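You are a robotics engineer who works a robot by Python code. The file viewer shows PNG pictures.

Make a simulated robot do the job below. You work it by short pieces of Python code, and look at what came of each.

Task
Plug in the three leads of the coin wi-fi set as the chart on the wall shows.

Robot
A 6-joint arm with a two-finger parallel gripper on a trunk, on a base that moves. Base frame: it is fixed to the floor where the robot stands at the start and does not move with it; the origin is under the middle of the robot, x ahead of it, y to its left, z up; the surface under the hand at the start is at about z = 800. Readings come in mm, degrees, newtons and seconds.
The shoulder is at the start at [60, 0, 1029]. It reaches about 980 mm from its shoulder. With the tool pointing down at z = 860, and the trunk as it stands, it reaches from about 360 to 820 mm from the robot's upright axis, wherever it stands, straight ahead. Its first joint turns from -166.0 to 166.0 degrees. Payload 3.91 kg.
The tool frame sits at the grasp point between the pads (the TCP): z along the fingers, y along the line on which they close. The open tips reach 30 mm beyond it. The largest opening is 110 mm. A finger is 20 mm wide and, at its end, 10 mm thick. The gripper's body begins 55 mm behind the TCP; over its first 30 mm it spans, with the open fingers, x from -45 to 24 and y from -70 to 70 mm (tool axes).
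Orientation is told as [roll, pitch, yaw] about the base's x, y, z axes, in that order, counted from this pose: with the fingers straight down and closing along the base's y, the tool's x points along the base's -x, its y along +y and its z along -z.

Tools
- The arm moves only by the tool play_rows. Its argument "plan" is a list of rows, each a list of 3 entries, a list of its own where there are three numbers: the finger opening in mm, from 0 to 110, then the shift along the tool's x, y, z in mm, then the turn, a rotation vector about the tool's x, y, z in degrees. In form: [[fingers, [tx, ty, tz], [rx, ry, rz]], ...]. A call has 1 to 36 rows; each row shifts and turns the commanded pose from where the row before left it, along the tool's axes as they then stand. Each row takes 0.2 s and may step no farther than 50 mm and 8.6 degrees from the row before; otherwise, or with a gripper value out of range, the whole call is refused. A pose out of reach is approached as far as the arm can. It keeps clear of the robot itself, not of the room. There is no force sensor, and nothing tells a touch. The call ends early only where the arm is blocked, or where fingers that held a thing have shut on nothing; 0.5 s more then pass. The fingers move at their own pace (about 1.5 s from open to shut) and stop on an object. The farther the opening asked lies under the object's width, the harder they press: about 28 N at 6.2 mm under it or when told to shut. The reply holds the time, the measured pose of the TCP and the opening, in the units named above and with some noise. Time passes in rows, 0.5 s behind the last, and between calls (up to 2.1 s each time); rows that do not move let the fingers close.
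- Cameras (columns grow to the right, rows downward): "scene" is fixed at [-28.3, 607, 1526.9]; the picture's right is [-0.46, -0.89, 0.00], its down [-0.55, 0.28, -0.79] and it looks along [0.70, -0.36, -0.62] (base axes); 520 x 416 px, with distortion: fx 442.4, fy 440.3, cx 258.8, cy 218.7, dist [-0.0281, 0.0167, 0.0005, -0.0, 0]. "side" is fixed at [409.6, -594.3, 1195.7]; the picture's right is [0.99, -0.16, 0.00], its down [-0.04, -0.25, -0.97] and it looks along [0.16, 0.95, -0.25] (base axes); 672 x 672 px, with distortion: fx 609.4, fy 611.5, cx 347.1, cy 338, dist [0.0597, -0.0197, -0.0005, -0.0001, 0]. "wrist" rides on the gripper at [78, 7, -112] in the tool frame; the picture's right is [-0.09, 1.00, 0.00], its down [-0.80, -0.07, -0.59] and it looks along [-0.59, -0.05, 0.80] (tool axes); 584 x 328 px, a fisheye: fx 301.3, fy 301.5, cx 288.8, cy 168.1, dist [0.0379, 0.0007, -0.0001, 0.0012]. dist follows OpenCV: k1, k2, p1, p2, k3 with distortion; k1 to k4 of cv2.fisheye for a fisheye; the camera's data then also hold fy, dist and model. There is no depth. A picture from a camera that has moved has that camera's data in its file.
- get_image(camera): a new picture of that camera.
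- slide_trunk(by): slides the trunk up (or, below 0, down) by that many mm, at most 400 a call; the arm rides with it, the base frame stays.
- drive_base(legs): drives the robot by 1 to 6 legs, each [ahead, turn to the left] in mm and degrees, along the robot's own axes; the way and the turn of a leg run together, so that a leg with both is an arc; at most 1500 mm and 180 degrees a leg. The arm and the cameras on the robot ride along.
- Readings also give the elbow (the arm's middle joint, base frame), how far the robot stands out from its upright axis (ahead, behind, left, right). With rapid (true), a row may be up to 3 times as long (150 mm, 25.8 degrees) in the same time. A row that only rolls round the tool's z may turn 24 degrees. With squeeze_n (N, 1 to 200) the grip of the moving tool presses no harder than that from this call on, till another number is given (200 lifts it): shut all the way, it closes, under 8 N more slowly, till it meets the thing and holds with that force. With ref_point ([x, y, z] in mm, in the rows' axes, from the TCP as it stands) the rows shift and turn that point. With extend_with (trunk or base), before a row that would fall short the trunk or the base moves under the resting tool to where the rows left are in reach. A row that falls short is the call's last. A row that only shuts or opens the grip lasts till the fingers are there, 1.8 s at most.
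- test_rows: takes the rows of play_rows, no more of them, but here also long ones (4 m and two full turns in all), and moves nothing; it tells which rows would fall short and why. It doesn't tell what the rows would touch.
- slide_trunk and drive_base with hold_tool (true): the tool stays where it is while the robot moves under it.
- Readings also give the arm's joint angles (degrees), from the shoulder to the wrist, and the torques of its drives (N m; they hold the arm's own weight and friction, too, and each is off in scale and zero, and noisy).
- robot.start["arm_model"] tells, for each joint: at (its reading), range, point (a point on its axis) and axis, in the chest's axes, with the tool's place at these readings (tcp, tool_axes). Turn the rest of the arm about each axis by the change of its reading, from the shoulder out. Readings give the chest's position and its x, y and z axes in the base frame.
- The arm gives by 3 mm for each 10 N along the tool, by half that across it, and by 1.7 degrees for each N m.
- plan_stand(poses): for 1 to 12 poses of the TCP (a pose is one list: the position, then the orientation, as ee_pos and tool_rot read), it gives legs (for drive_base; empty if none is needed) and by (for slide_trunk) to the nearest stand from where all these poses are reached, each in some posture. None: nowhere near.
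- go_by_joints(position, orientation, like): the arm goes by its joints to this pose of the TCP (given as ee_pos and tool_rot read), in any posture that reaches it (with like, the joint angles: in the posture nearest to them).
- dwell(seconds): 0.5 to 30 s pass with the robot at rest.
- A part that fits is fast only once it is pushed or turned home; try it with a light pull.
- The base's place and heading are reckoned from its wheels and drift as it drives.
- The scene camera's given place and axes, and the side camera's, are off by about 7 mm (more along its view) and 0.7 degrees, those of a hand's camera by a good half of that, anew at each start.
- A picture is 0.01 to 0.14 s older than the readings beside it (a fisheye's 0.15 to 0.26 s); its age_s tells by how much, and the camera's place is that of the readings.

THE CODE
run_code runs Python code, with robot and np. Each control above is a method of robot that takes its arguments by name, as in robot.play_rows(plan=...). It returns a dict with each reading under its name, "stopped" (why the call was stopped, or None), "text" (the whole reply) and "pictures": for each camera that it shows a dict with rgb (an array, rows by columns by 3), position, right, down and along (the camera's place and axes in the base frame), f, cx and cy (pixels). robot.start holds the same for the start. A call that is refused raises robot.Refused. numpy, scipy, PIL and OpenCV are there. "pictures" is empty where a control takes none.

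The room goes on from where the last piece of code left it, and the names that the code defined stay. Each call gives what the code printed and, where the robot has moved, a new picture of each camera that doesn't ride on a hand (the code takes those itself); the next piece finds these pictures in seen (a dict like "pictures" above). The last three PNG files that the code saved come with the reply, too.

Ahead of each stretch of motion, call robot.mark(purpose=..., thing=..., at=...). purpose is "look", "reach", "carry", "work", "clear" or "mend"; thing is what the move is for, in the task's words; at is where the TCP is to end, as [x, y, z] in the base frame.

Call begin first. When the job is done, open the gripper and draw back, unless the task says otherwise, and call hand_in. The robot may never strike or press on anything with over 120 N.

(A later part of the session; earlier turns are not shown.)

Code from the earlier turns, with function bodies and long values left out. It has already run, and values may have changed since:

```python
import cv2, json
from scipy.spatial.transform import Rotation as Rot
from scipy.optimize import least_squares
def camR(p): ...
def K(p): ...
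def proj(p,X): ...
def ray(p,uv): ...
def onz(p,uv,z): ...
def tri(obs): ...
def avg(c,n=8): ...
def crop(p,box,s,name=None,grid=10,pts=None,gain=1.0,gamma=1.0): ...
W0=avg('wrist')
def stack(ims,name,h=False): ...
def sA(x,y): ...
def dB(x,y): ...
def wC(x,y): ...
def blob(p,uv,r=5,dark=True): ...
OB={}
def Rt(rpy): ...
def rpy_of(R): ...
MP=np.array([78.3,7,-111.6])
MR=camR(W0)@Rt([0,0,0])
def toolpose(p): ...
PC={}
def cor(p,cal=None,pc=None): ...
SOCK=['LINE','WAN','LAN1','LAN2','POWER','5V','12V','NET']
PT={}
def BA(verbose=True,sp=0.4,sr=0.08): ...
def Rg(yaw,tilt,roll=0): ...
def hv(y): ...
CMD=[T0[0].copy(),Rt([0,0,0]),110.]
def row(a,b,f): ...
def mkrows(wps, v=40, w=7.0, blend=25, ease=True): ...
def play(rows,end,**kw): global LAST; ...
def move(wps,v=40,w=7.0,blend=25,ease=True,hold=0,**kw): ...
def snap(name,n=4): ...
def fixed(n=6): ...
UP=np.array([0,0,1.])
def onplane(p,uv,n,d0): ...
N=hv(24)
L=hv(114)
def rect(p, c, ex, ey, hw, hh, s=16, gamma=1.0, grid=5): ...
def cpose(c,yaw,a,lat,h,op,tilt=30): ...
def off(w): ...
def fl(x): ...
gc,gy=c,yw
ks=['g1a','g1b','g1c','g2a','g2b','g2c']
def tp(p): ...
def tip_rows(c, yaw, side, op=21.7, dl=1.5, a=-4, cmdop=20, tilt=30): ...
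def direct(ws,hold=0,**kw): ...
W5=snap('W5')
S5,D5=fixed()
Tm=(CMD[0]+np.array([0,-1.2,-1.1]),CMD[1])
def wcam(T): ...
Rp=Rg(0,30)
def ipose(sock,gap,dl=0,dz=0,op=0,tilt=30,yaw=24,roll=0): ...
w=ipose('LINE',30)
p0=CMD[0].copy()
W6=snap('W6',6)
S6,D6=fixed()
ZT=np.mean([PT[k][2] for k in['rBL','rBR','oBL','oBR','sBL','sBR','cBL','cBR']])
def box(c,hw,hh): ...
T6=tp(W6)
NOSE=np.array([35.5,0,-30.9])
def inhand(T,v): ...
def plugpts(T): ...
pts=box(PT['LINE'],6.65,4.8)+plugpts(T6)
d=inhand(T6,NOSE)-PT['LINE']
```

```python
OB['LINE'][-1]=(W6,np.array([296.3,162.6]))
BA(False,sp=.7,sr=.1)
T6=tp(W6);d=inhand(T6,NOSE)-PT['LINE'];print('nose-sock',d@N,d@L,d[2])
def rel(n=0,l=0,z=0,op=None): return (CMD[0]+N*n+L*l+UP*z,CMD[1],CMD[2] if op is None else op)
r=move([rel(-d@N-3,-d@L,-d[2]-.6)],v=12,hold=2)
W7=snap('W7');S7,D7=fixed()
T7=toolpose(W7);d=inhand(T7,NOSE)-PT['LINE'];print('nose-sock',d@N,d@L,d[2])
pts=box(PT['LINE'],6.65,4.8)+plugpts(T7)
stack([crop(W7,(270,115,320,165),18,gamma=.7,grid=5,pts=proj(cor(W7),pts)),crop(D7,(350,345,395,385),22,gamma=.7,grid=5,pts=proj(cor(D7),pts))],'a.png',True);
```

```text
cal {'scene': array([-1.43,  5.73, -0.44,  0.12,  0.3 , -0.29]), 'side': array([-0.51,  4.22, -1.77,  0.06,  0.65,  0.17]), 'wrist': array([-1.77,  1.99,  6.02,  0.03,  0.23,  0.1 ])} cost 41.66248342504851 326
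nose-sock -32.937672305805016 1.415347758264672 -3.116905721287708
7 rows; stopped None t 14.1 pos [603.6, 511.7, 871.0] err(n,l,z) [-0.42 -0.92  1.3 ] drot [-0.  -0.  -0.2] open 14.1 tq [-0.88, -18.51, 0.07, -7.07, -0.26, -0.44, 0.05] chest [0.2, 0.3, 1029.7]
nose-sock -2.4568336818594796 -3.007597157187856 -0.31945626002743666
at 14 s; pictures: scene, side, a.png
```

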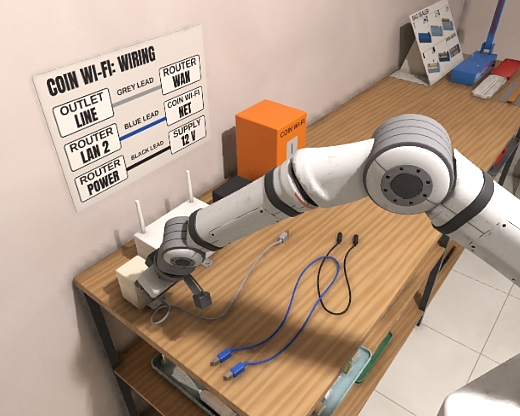

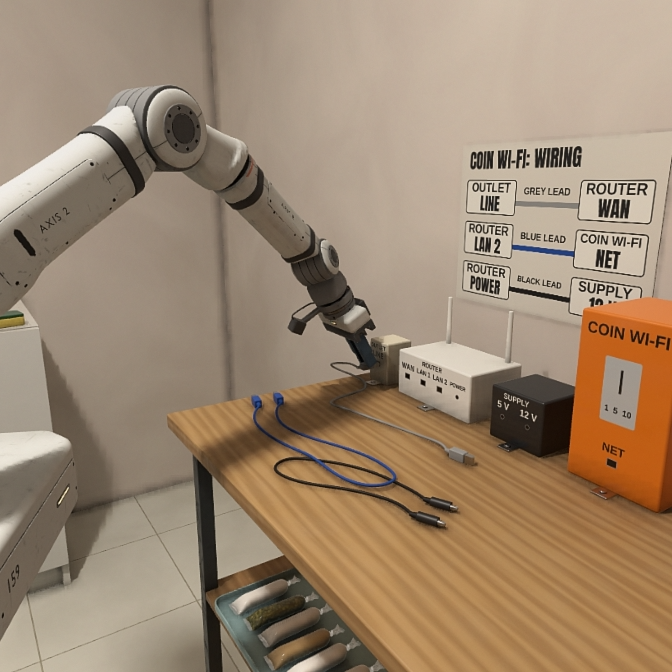

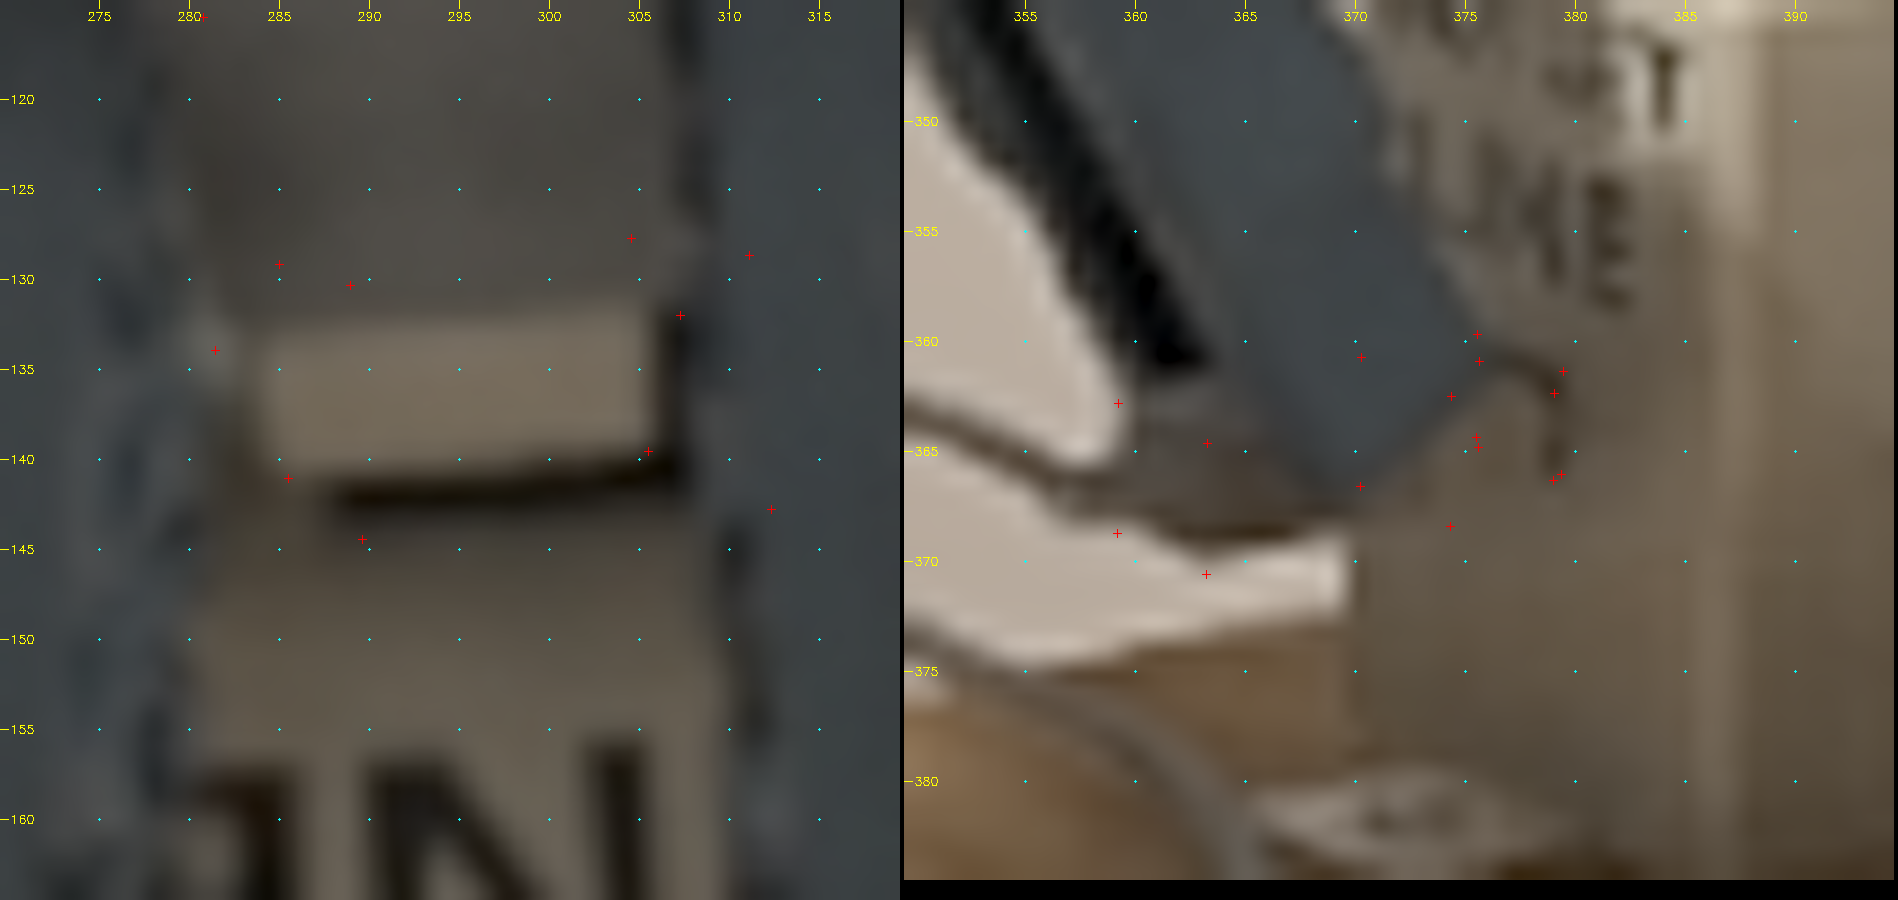

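```python
def fitpose(p,obs,sp=1.0,sr=.08):
    def f(e):
        q=cor(p,None,{p['id']:e})
        return np.r_[np.concatenate([(proj(q,X)[0]-uv)/.2 for X,uv in obs]),e/[sp,sp,sp,sr,sr,sr]]
    s=least_squares(f,np.zeros(6));PC[p['id']]=s.x;print('pose fit',s.x,'res px',s.fun[:-6]*.2)
def sockobs(p,names):
    o=[]
    for k in names:
        uv=proj(cor(p),PT[k])[0];b=proj(cor(p),box(PT[k],6.65,4.8) if k not in('POWER',) else box(PT[k],3.6,3.6));rr=int(np.abs(b-uv).max()+3)
        o.append((PT[k],blob(p,uv,rr)))
    return o
def report(p,k):
    T=tp(p);d=inhand(T,NOSE)-PT[k];v=np.array([d@N,d@L,d[2]]);print('nose-sock n,l,z',v);return v
fitpose(W7,sockobs(W7,['WAN','LAN1','LAN2','POWER'])+[(PT['LINE']-L*6.65+UP*4.8,(287.8,143.5))]);report(W7,'LINE')
r=direct([rel(.3,1.9,-.5)],hold=2)
W8=snap('W8');S8,D8=fixed()
fitpose(W8,sockobs(W8,['WAN','LAN1','LAN2','POWER']));report(W8,'LINE')
pts=box(PT['LINE'],6.65,4.8)+plugpts(tp(W8))
stack([crop(W8,(270,115,320,165),18,gamma=.7,grid=5,pts=proj(cor(W8),pts)),crop(D8,(350,345,395,385),22,gamma=.7,grid=5,pts=proj(cor(D8),pts))],'a.png',True);
```

```text
pose fit [-1.08  0.62  0.91  0.14  0.06 -0.07] res px [-0.14 -0.25 -0.07 -0.11  0.08 -0.05  0.02  0.03  0.13  0.35]
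nose-sock n,l,z [-3.19 -1.96  0.59]
3 rows; stopped None t 14.8 pos [602.7, 514.5, 870.2] err(n,l,z) [-0.41  0.11  1.  ] drot [ 0.12 -0.06 -0.15] open 14.1 tq [-1.01, -18.43, 0.01, -7.39, -0.32, -0.42, 0.04] chest [0.2, 0.3, 1029.7]
code4:13: RuntimeWarning: invalid value encountered in scalar divide
  yy,xx=np.mgrid[:2*r+1,:2*r+1];u=x0+(t*xx).sum()/t.sum();v=y0+(t*yy).sum()/t.sum()
Traceback (most recent call last):
  File "code19", line 18, in <module>
    fitpose(W8,sockobs(W8,['WAN','LAN1','LAN2','POWER']));report(W8,'LINE')
               ~~~~~~~^^^^^^^^^^^^^^^^^^^^^^^^^^^^^^^^^^
  File "code19", line 11, in sockobs
    o.append((PT[k],blob(p,uv,rr)))
                    ~~~~^^^^^^^^^
  File "code4", line 8, in blob
    x0,y0=int(round(u))-r,int(round(v))-r
              ~~~~~^^^
ValueError: cannot convert float NaN to integer
at 15 s; pictures: scene, side
```

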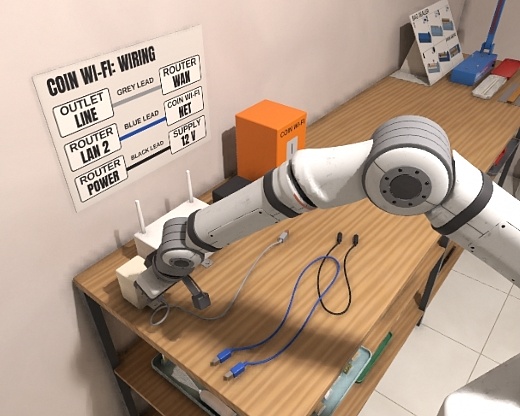

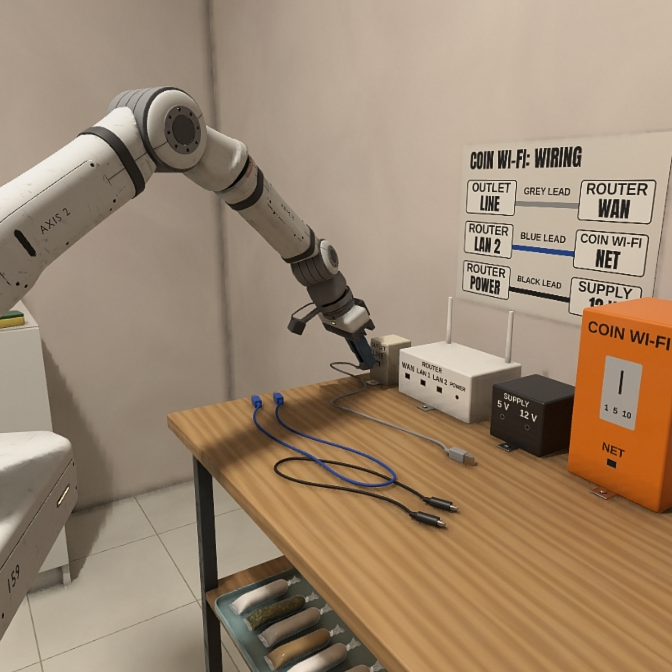

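```python
def sockobs(p,names):
    o=[]
    g=cv2.GaussianBlur(p['fl'].mean(2),(0,0),2.0)
    for k in names:
        try:
            uv=proj(cor(p),PT[k])[0];b=proj(cor(p),box(PT[k],6.65,4.8) if k not in('POWER',) else box(PT[k],3.6,3.6));rr=int(np.abs(b-uv).max()+3)
            if k=='POWER':
                x,y=np.round(uv).astype(int);w=g[y-4:y+5,x-4:x+5];j,i=np.unravel_index(w.argmin(),w.shape);uv=(x-4+i,y-4+j)
            o.append((PT[k],blob(p,uv,rr)))
        except Exception as e: print('no',k)
    return o
W8=snap('W8');S8,D8=fixed()
fitpose(W8,sockobs(W8,['WAN','LAN1','LAN2','POWER']));report(W8,'LINE')
pts=box(PT['LINE'],6.65,4.8)+plugpts(tp(W8))
stack([crop(W8,(270,115,320,165),18,gamma=.7,grid=5,pts=proj(cor(W8),pts)),crop(D8,(350,345,395,385),22,gamma=.7,grid=5,pts=proj(cor(D8),pts))],'a.png',True);
```

```text
pose fit [ 1.58  0.81  0.92 -0.01 -0.02  0.05] res px [-0.05 -0.01 -0.03  0.03  0.11  0.    0.01  0.03]
nose-sock n,l,z [-2.08  0.12  0.09]
at 15 s; pictures: a.png
```

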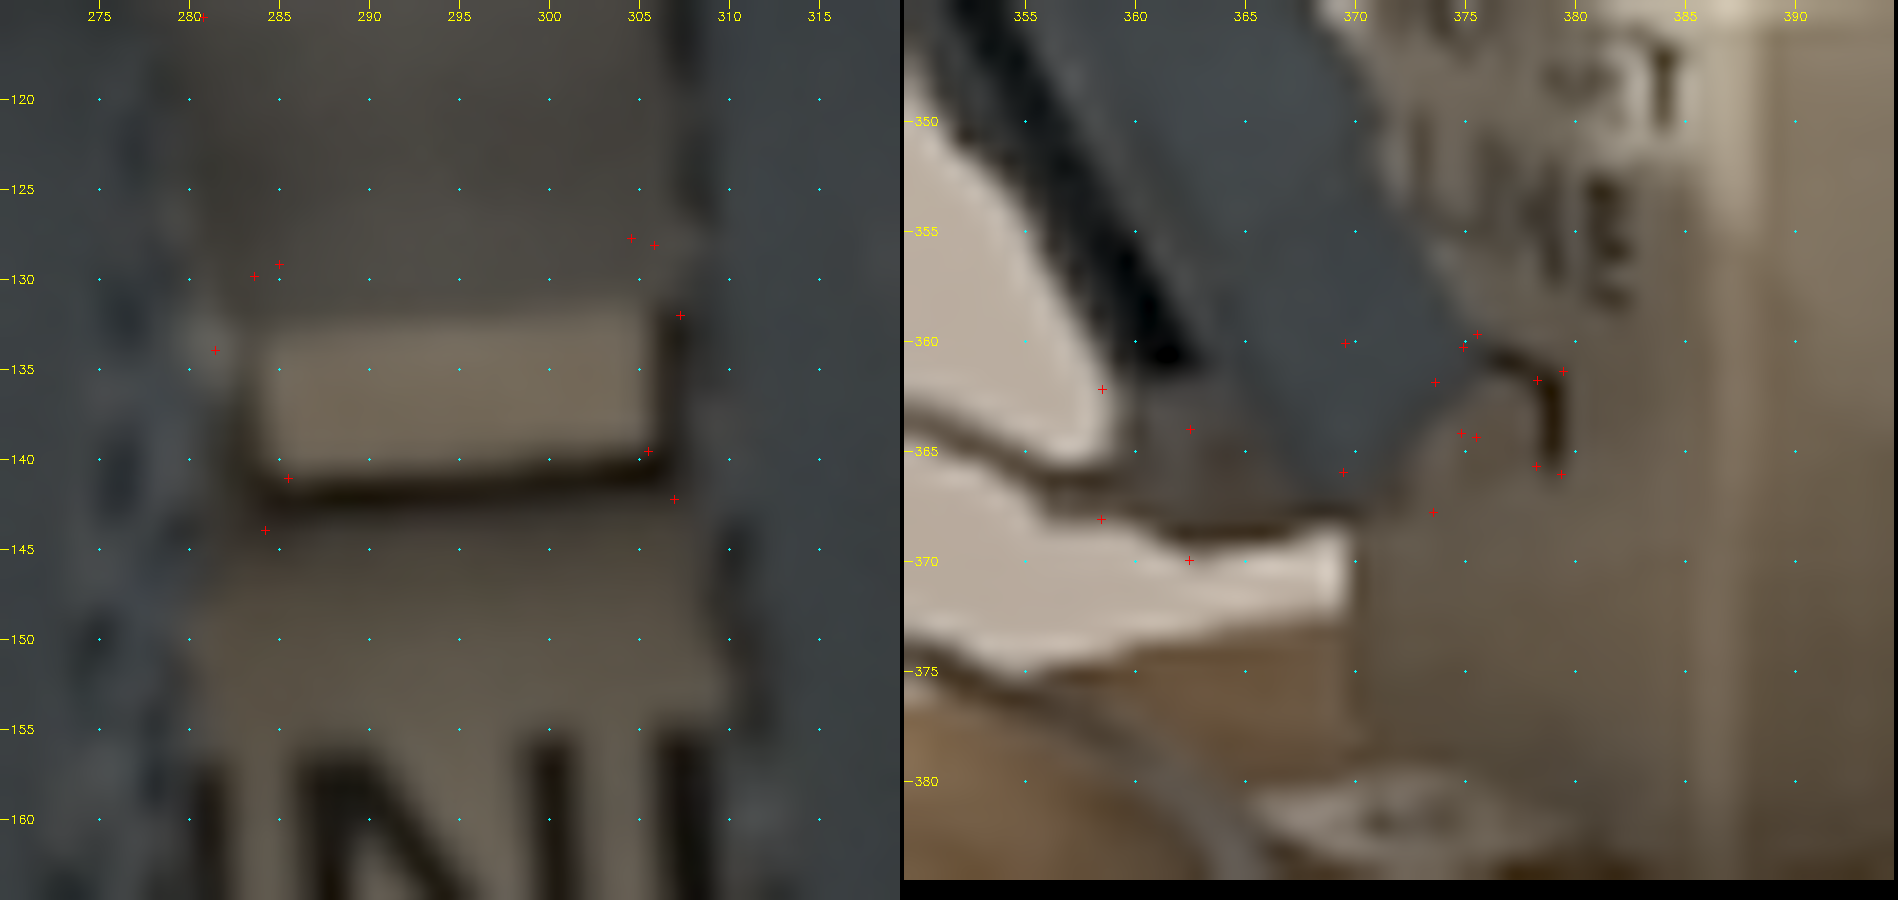

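```python
AM=robot.start['arm_model']
def jac(q):
    pts=np.array(AM['point'],float);ax=np.array(AM['axis'],float);tcp=np.array(AM['tcp'],float);tz=np.array(AM['tool_axes'][2],float);tip=tcp+tz*35
    for i in range(7):
        if np.linalg.norm(ax[i])<.5: continue
        Ri=Rot.from_rotvec(ax[i]/np.linalg.norm(ax[i])*np.radians(q[i]-AM['at'][i])).as_matrix()
        for j in range(i+1,7): pts[j]=pts[i]+Ri@(pts[j]-pts[i]);ax[j]=Ri@ax[j]
        tip=pts[i]+Ri@(tip-pts[i])
    return np.array([np.cross(ax[i],tip-pts[i])/1000 for i in range(7)])
def force(r,ref):
    J=jac(r['joint angles']);dt=np.array(r['joint torques'])-np.array(ref['joint torques']);w=1/np.array([.5,.6,1,.3,.1,.1,.05])
    F=np.linalg.lstsq(J*w[:,None],dt*w,rcond=None)[0];v=np.array([F@N,F@L,F[2]]);print('  force n,l,z',v);return v
REF=LAST
robot.mark(purpose='work',thing='first plug of the grey lead: press it into the outlet LINE socket',at=fl(CMD[0]+N*15))
r=move([rel(8,.2,0)],v=4,ease=False);F=force(r,REF)
if F[0]<14:
    r=move([rel(8,0,0)],v=4,ease=False,hold=1);F=force(r,REF)
W9=snap('W9');S9,D9=fixed()
fitpose(W9,sockobs(W9,['WAN','LAN1','LAN2','POWER']));report(W9,'LINE')
pts=box(PT['LINE'],6.65,4.8)+plugpts(tp(W9))
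stack([crop(W9,(265,80,325,165),12,gamma=.6,grid=5,pts=proj(cor(W9),pts)),crop(D9,(350,345,395,385),22,gamma=.7,grid=5,pts=proj(cor(D9),pts))],'a.png',True);
```

```text
3 rows; stopped None t 15.7 pos [608.9, 517.1, 869.6] err(n,l,z) [-1.69 -0.24  0.4 ] drot [-0.04  0.31 -0.15] open 14.1 tq [0.16, -18.63, -0.14, -9.17, -0.45, -0.92, 0.06] chest [-0.1, 0.1, 1029.7]
  force n,l,z [ 3.67 -0.1   0.05]
3 rows; stopped None t 16.5 pos [614.5, 518.9, 871.9] err(n,l,z) [-3.84 -0.87  2.7 ] drot [-0.28  0.42 -0.35] open 14.1 tq [1.01, -19.31, 0.14, -10.32, -0.87, -1.79, 0.04] chest [-0.3, -0.1, 1029.7]
  force n,l,z [ 8.89  0.13 -0.82]
pose fit [-1.95 -1.03  0.13 -0.03 -0.01 -0.06] res px [ 0.09 -0.04 -0.04 -0.   -0.02  0.02 -0.1   0.01]
nose-sock n,l,z [ 8.14 -0.43 -0.43]
at 16 s; pictures: scene, side, a.png
```

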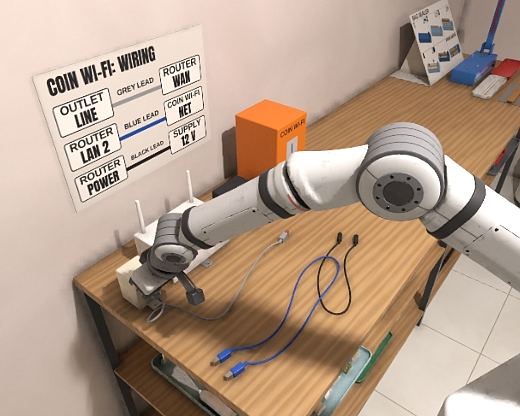

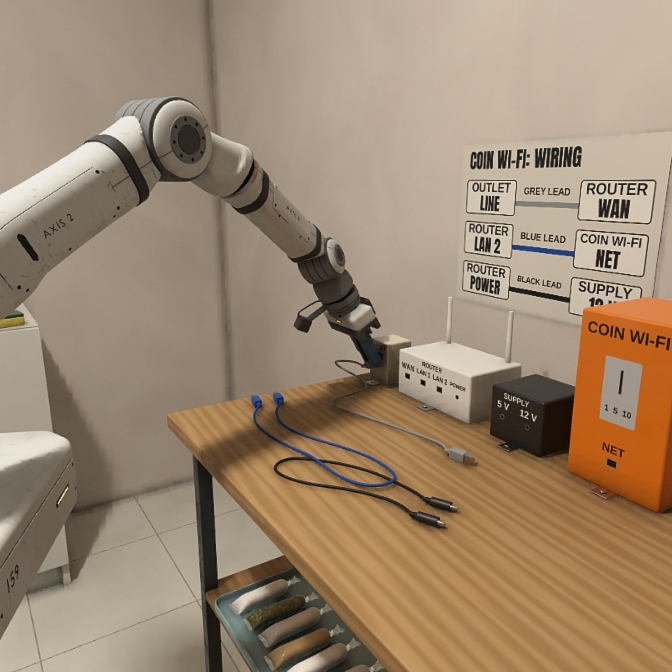

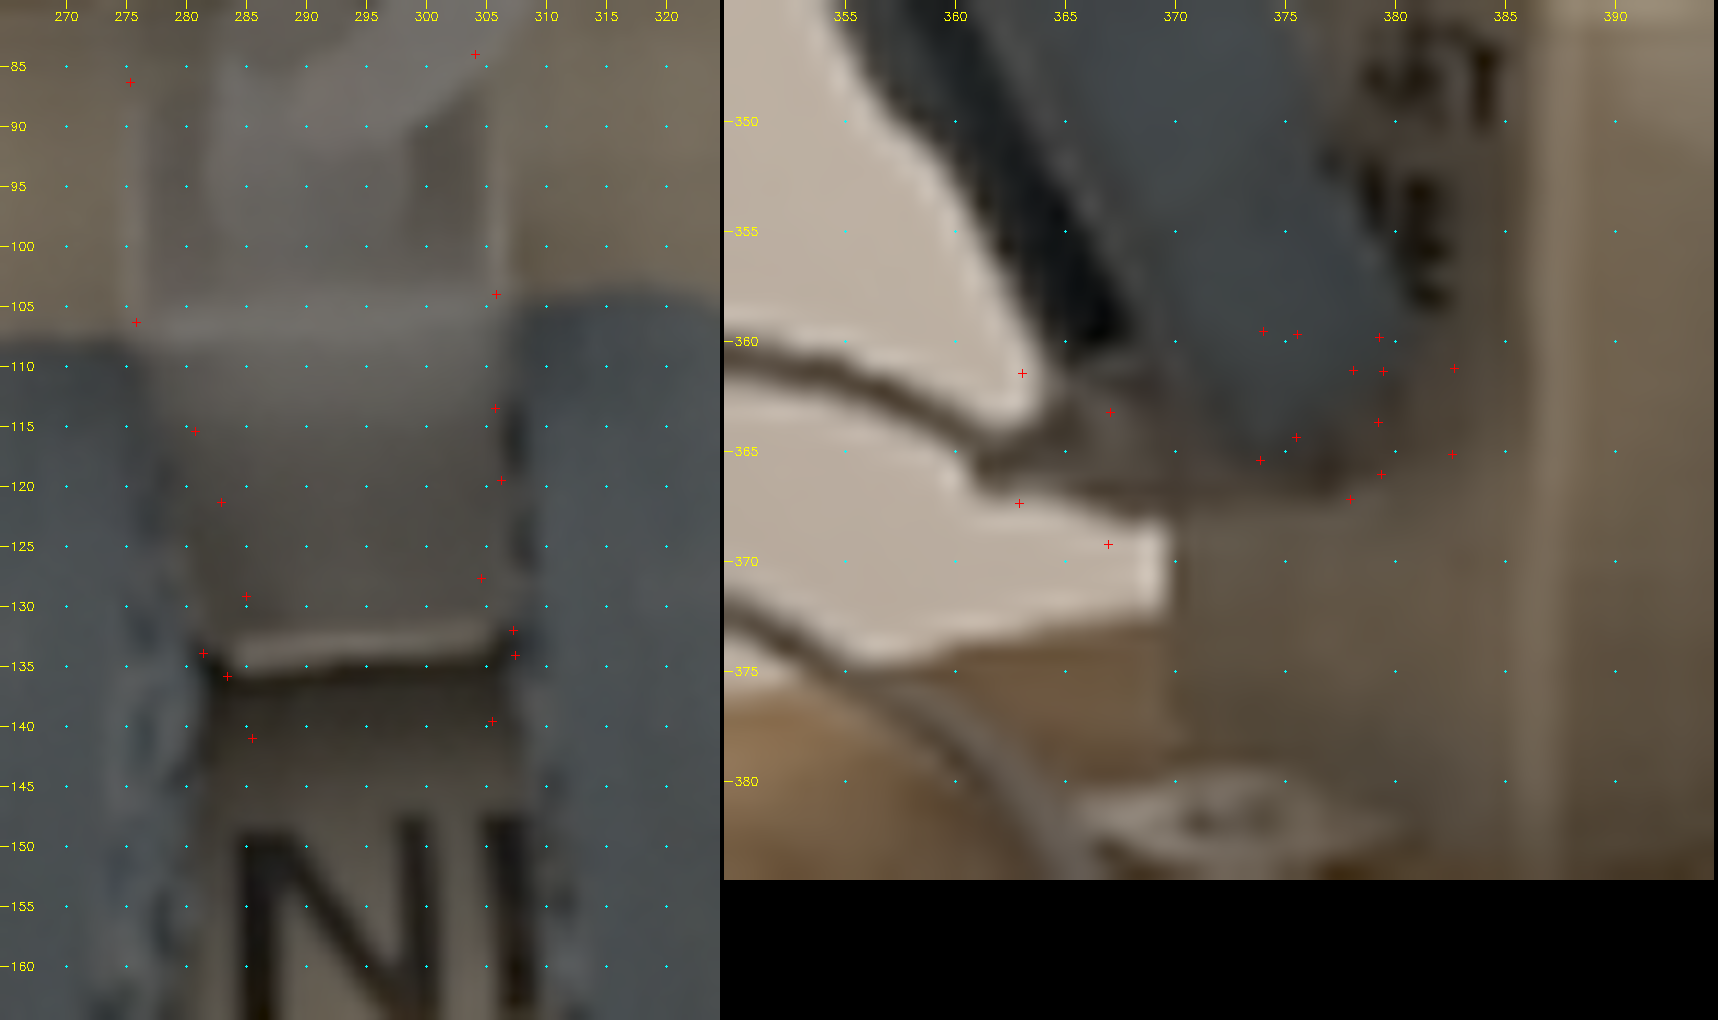

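```python
r=move([rel(7,0,-.5)],v=3.5,ease=False,hold=1);F=force(r,REF)
W10=snap('W10');S10,D10=fixed()
fitpose(W10,sockobs(W10,['WAN','LAN1','LAN2','POWER']),2,.2);report(W10,'LINE')
pts=box(PT['LINE'],6.65,4.8)+plugpts(tp(W10))
stack([crop(W10,(265,80,325,165),12,gamma=.6,grid=5,pts=proj(cor(W10),pts)),crop(D10,(350,345,395,385),22,gamma=.7,grid=5,pts=proj(cor(D10),pts))],'a.png',True);
```

```text
4 rows; stopped None t 17.3 pos [617.3, 520.4, 870.5] err(n,l,z) [-7.67 -0.64  1.8 ] drot [-0.53  0.75 -0.1 ] open 14.1 tq [5.15, -20.33, 0.25, -13.32, -1.34, -2.87, 0.08] chest [-1.9, -0.2, 1029.1]
  force n,l,z [17.22 -1.7  -0.98]
pose fit [ 0.18  0.3  -0.77  0.09  0.04 -0.05] res px [-0.01  0.02 -0.    0.03  0.08 -0.04 -0.06 -0.02]
nose-sock n,l,z [10.87  0.53  0.24]
at 17 s; pictures: scene, side, a.png
```

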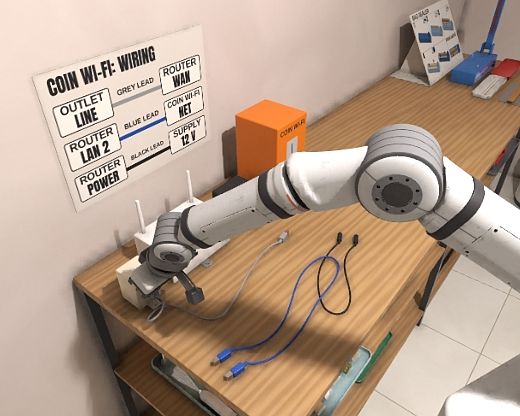

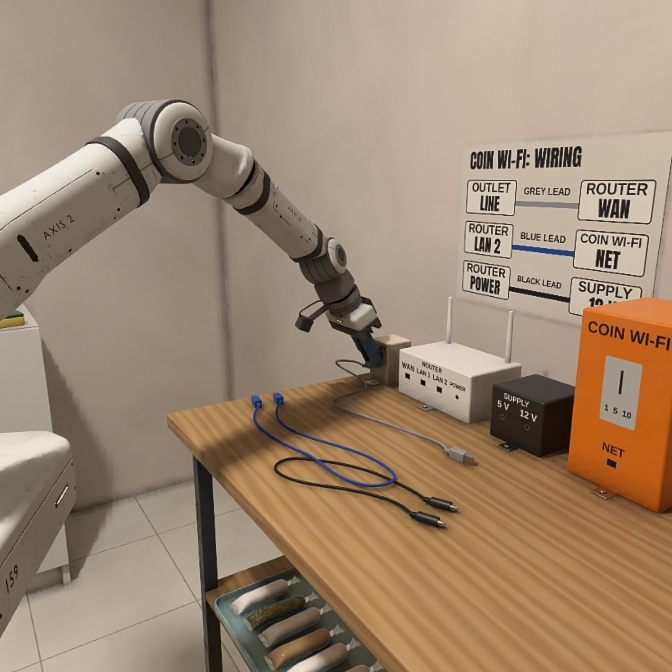

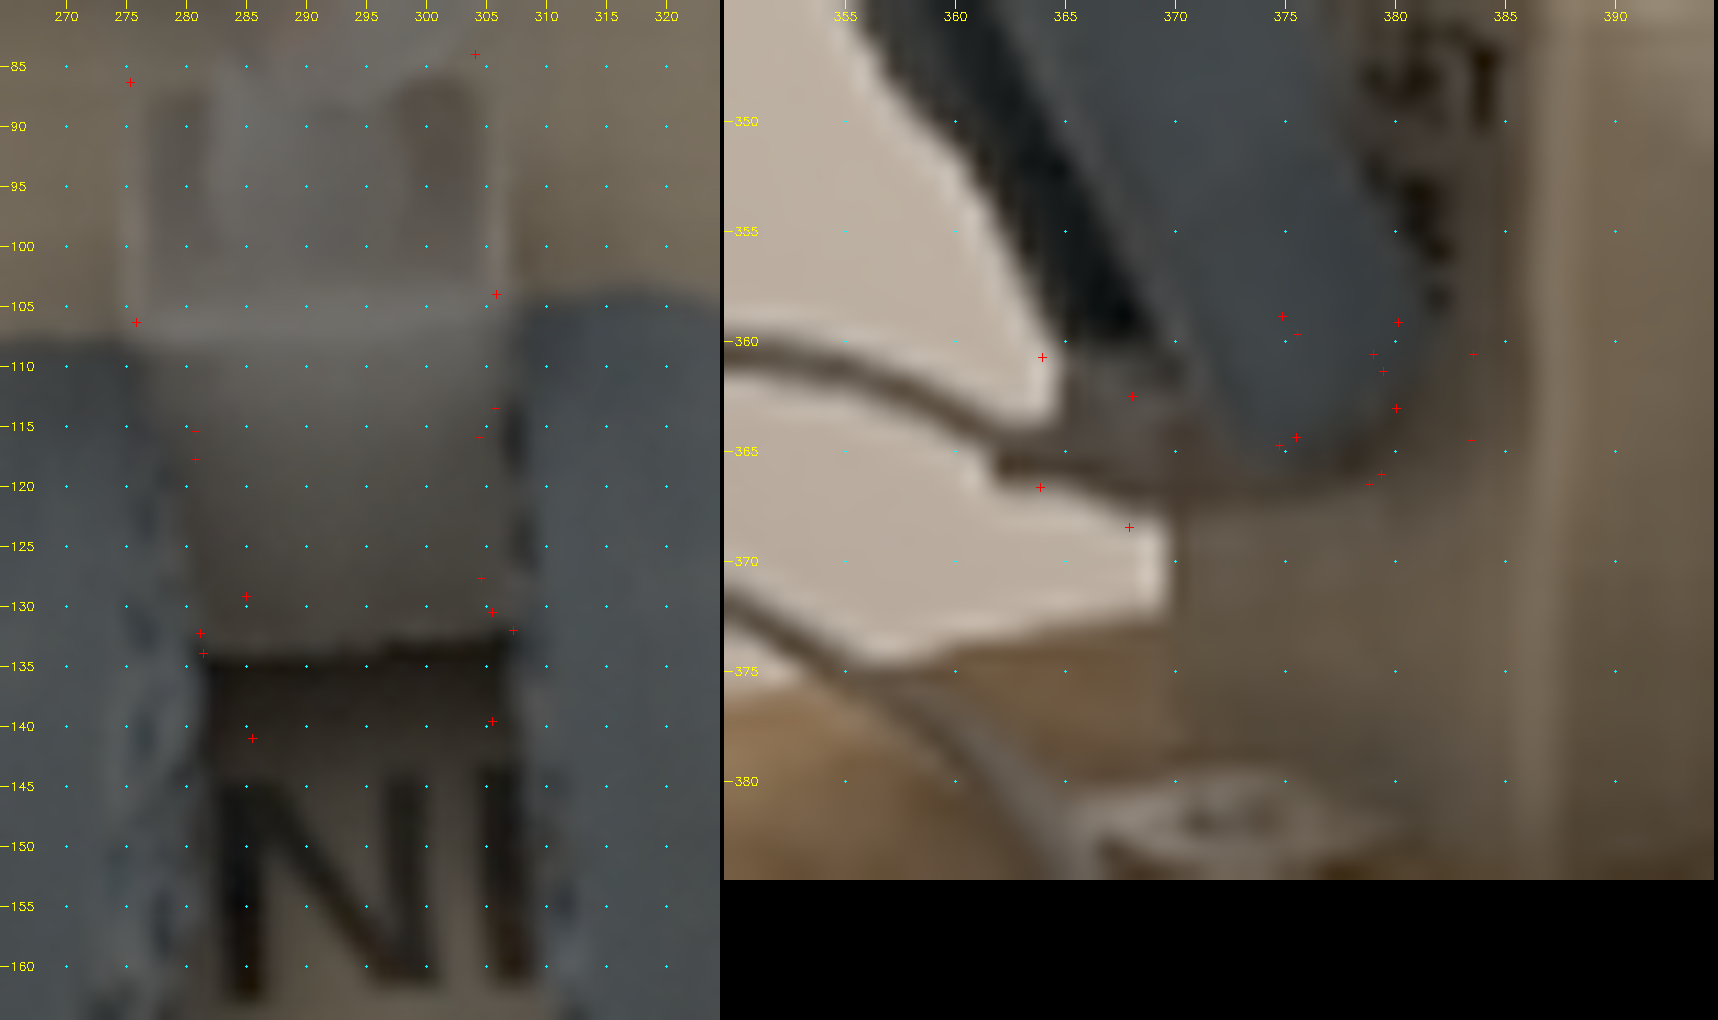

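```python
r=move([rel(3,0,0)],v=3.5,ease=False);F=force(r,REF)
W11=snap('W11');fitpose(W11,sockobs(W11,['WAN','LAN1','LAN2','POWER']),2,.2);report(W11,'LINE')
robot.mark(purpose='work',thing='first plug of the grey lead: light pull to check that it holds',at=fl(CMD[0]-N*12))
r=move([rel(-15.5,0,0.3)],v=5,ease=False,hold=1);F=force(r,REF)
W12=snap('W12');S12,D12=fixed()
fitpose(W12,sockobs(W12,['WAN','LAN1','LAN2','POWER']),2,.2);report(W12,'LINE')
pts=box(PT['LINE'],6.65,4.8)+plugpts(tp(W12))
stack([crop(W11,(265,80,325,165),9,gamma=.6,grid=5),crop(W12,(265,80,325,165),9,gamma=.6,grid=5),crop(D12,(350,345,395,385),18,gamma=.7,grid=5,pts=proj(cor(D12),pts))],'a.png',True);
```

```text
1 rows; stopped None t 17.8 pos [617.4, 520.4, 870.6] err(n,l,z) [-10.58  -0.68   1.9 ] drot [-0.57  1.06  0.15] open 14.1 tq [8.37, -21.29, -0.03, -16.24, -2.03, -3.9, 0.18] chest [-2.6, -0.5, 1028.4]
  force n,l,z [25.1  -3.53 -0.86]
pose fit [ 0.03 -0.92  0.38  0.03  0.01 -0.04] res px [-0.    0.01 -0.02  0.03  0.04 -0.03 -0.03 -0.01]
nose-sock n,l,z [11.53  0.18 -0.21]
5 rows; stopped None t 18.8 pos [615.9, 521.1, 870.6] err(n,l,z) [3.84 0.57 1.6 ] drot [ 0.36 -0.39 -0.1 ] open 14.1 tq [-2.09, -17.8, 0.13, -5.14, 0.5, 0.89, -0.02] chest [1.2, 0.6, 1029.1]
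  force n,l,z [-8.96 -0.23  1.54]
pose fit [-0.18  0.97  0.77 -0.05 -0.03 -0.02] res px [ 0.01 -0.01 -0.02  0.02  0.06 -0.02 -0.06  0.02]
nose-sock n,l,z [11.38  0.26  0.2 ]
at 19 s; pictures: scene, side, a.png
```

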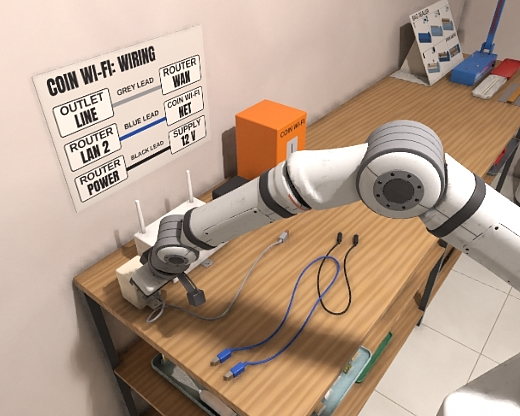

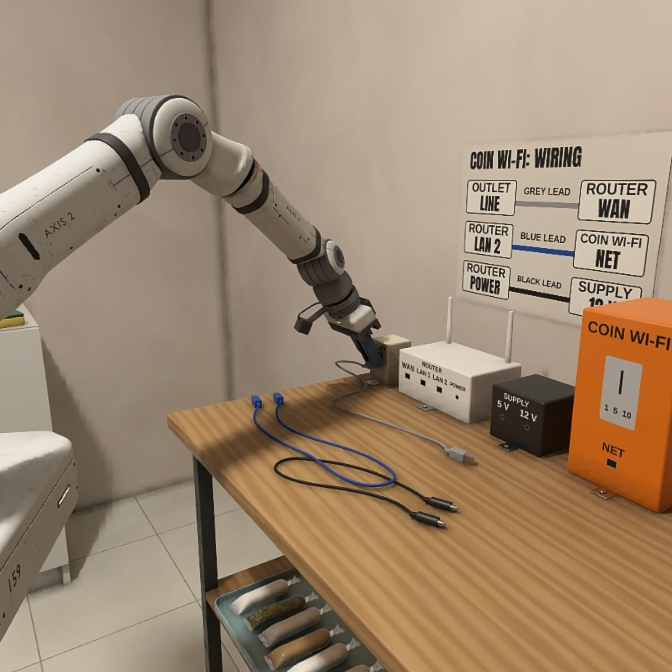

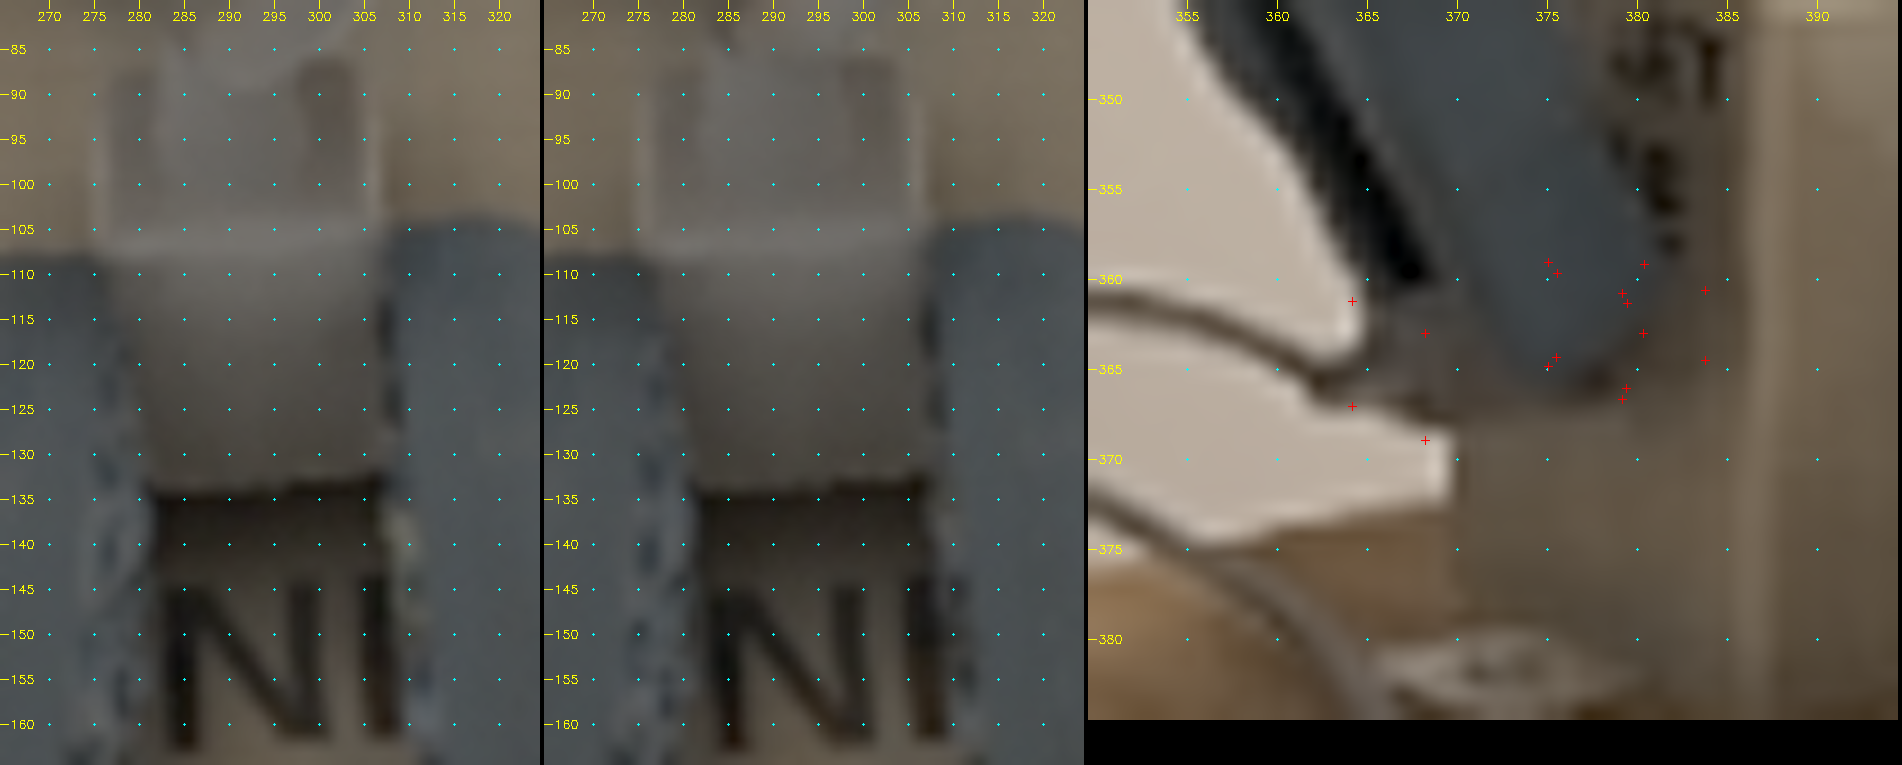

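```python
stack([crop(D12,(425,430,495,475),14,gamma=.8,grid=5),crop(S12,(260,220,305,260),16,gamma=.8,grid=5)],'a.png',True);
crop(W12,(0,0,584,328),3,'b.png',grid=20);
```

```text
at 19 s; pictures: a.png, b.png
```

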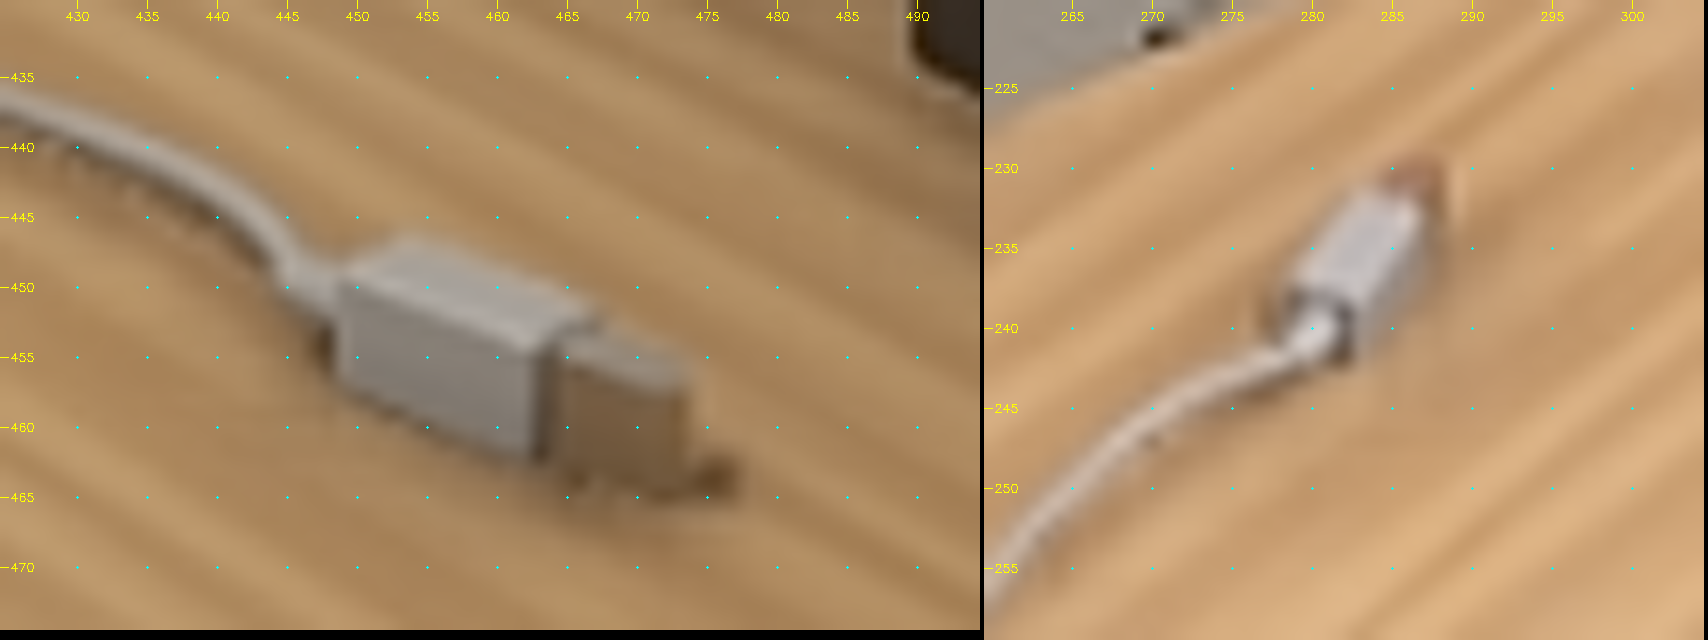

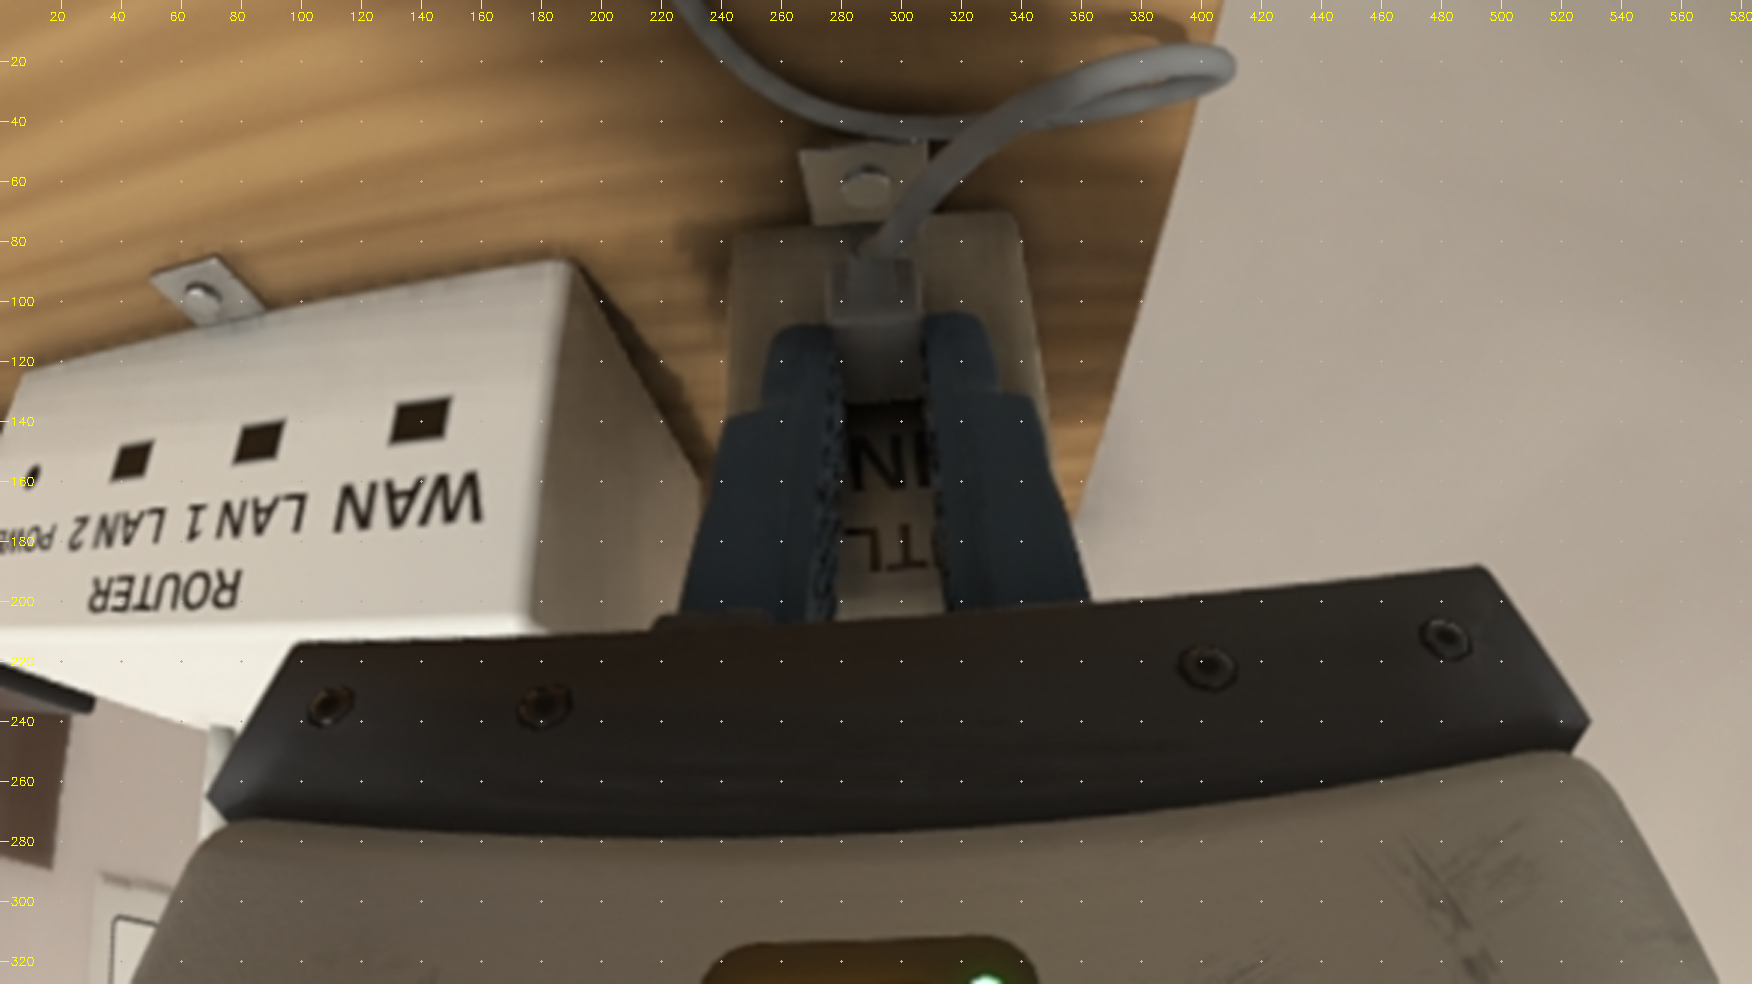

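```python
def release(thing,back=3.5,op=26):
    robot.mark(purpose='clear',thing=thing,at=fl(CMD[0]-N*25+UP*50))
    return direct([rel(back,0,0),(CMD[0]+N*back,CMD[1],op)])
release('first plug of the grey lead')
gc=(PT['g2a']+PT['g2c'])/2;d=PT['g2b']-PT['g2a'];gy=np.degrees(np.arctan2(d[1],d[0]));print(gc,gy)
OFF=np.array([0,-.8,0.])
w=off(cpose(gc,gy,-6,7.7,19,20))
robot.mark(purpose='reach',thing='second plug of the grey lead',at=fl(w[0]))
r=move([rel(-28,0,58),(w[0]+UP*55-hv(gy)*15,Rg(gy+6,30),20),w],v=38,blend=40,hold=1)
W13=snap('W13');S13,D13=fixed()
T=toolpose(W13);print(T[0]-CMD[0])
fp=[T[0]+T[1]@np.array(v) for v in[(10,-10.5,30),(10,10.5,30),(-10,-10.5,30)]]
pts=[PT[k] for k in ks[3:]]+fp
stack([crop(W13,(240,55,345,145),9,grid=5,pts=proj(cor(W13),pts),gamma=.7),crop(D13,(430,420,490,470),16,grid=5,gamma=.7,pts=proj(cor(D13),pts))],'a.png',True)
crop(S13,(110,250,230,340),9,'b.png');
```

```text
2 rows; stopped None t 19.7 pos [615.2, 519.0, 870.9] err(n,l,z) [-1.16 -1.07  1.9 ] drot [0. 0. 0.] open 26.1 tq [-0.84, -18.25, 0.2, -7.67, -0.04, -0.31, -0.03] chest [-1.1, 0.1, 1028.6]
[686.7  178.64 811.93] -56.32648165582914
17 rows; stopped None t 23.5 pos [687.0, 193.7, 850.6] err(n,l,z) [ 0.56 -0.55  0.3 ] drot [-0.19  0.29  0.03] open 20.0 tq [-0.55, -17.94, 0.21, -6.58, -0.61, 0.07, 0.03] chest [-1.1, -0.0, 1028.6]
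[-0.44 -0.9  -1.29]
at 23 s; pictures: scene, side, a.png, b.png
```

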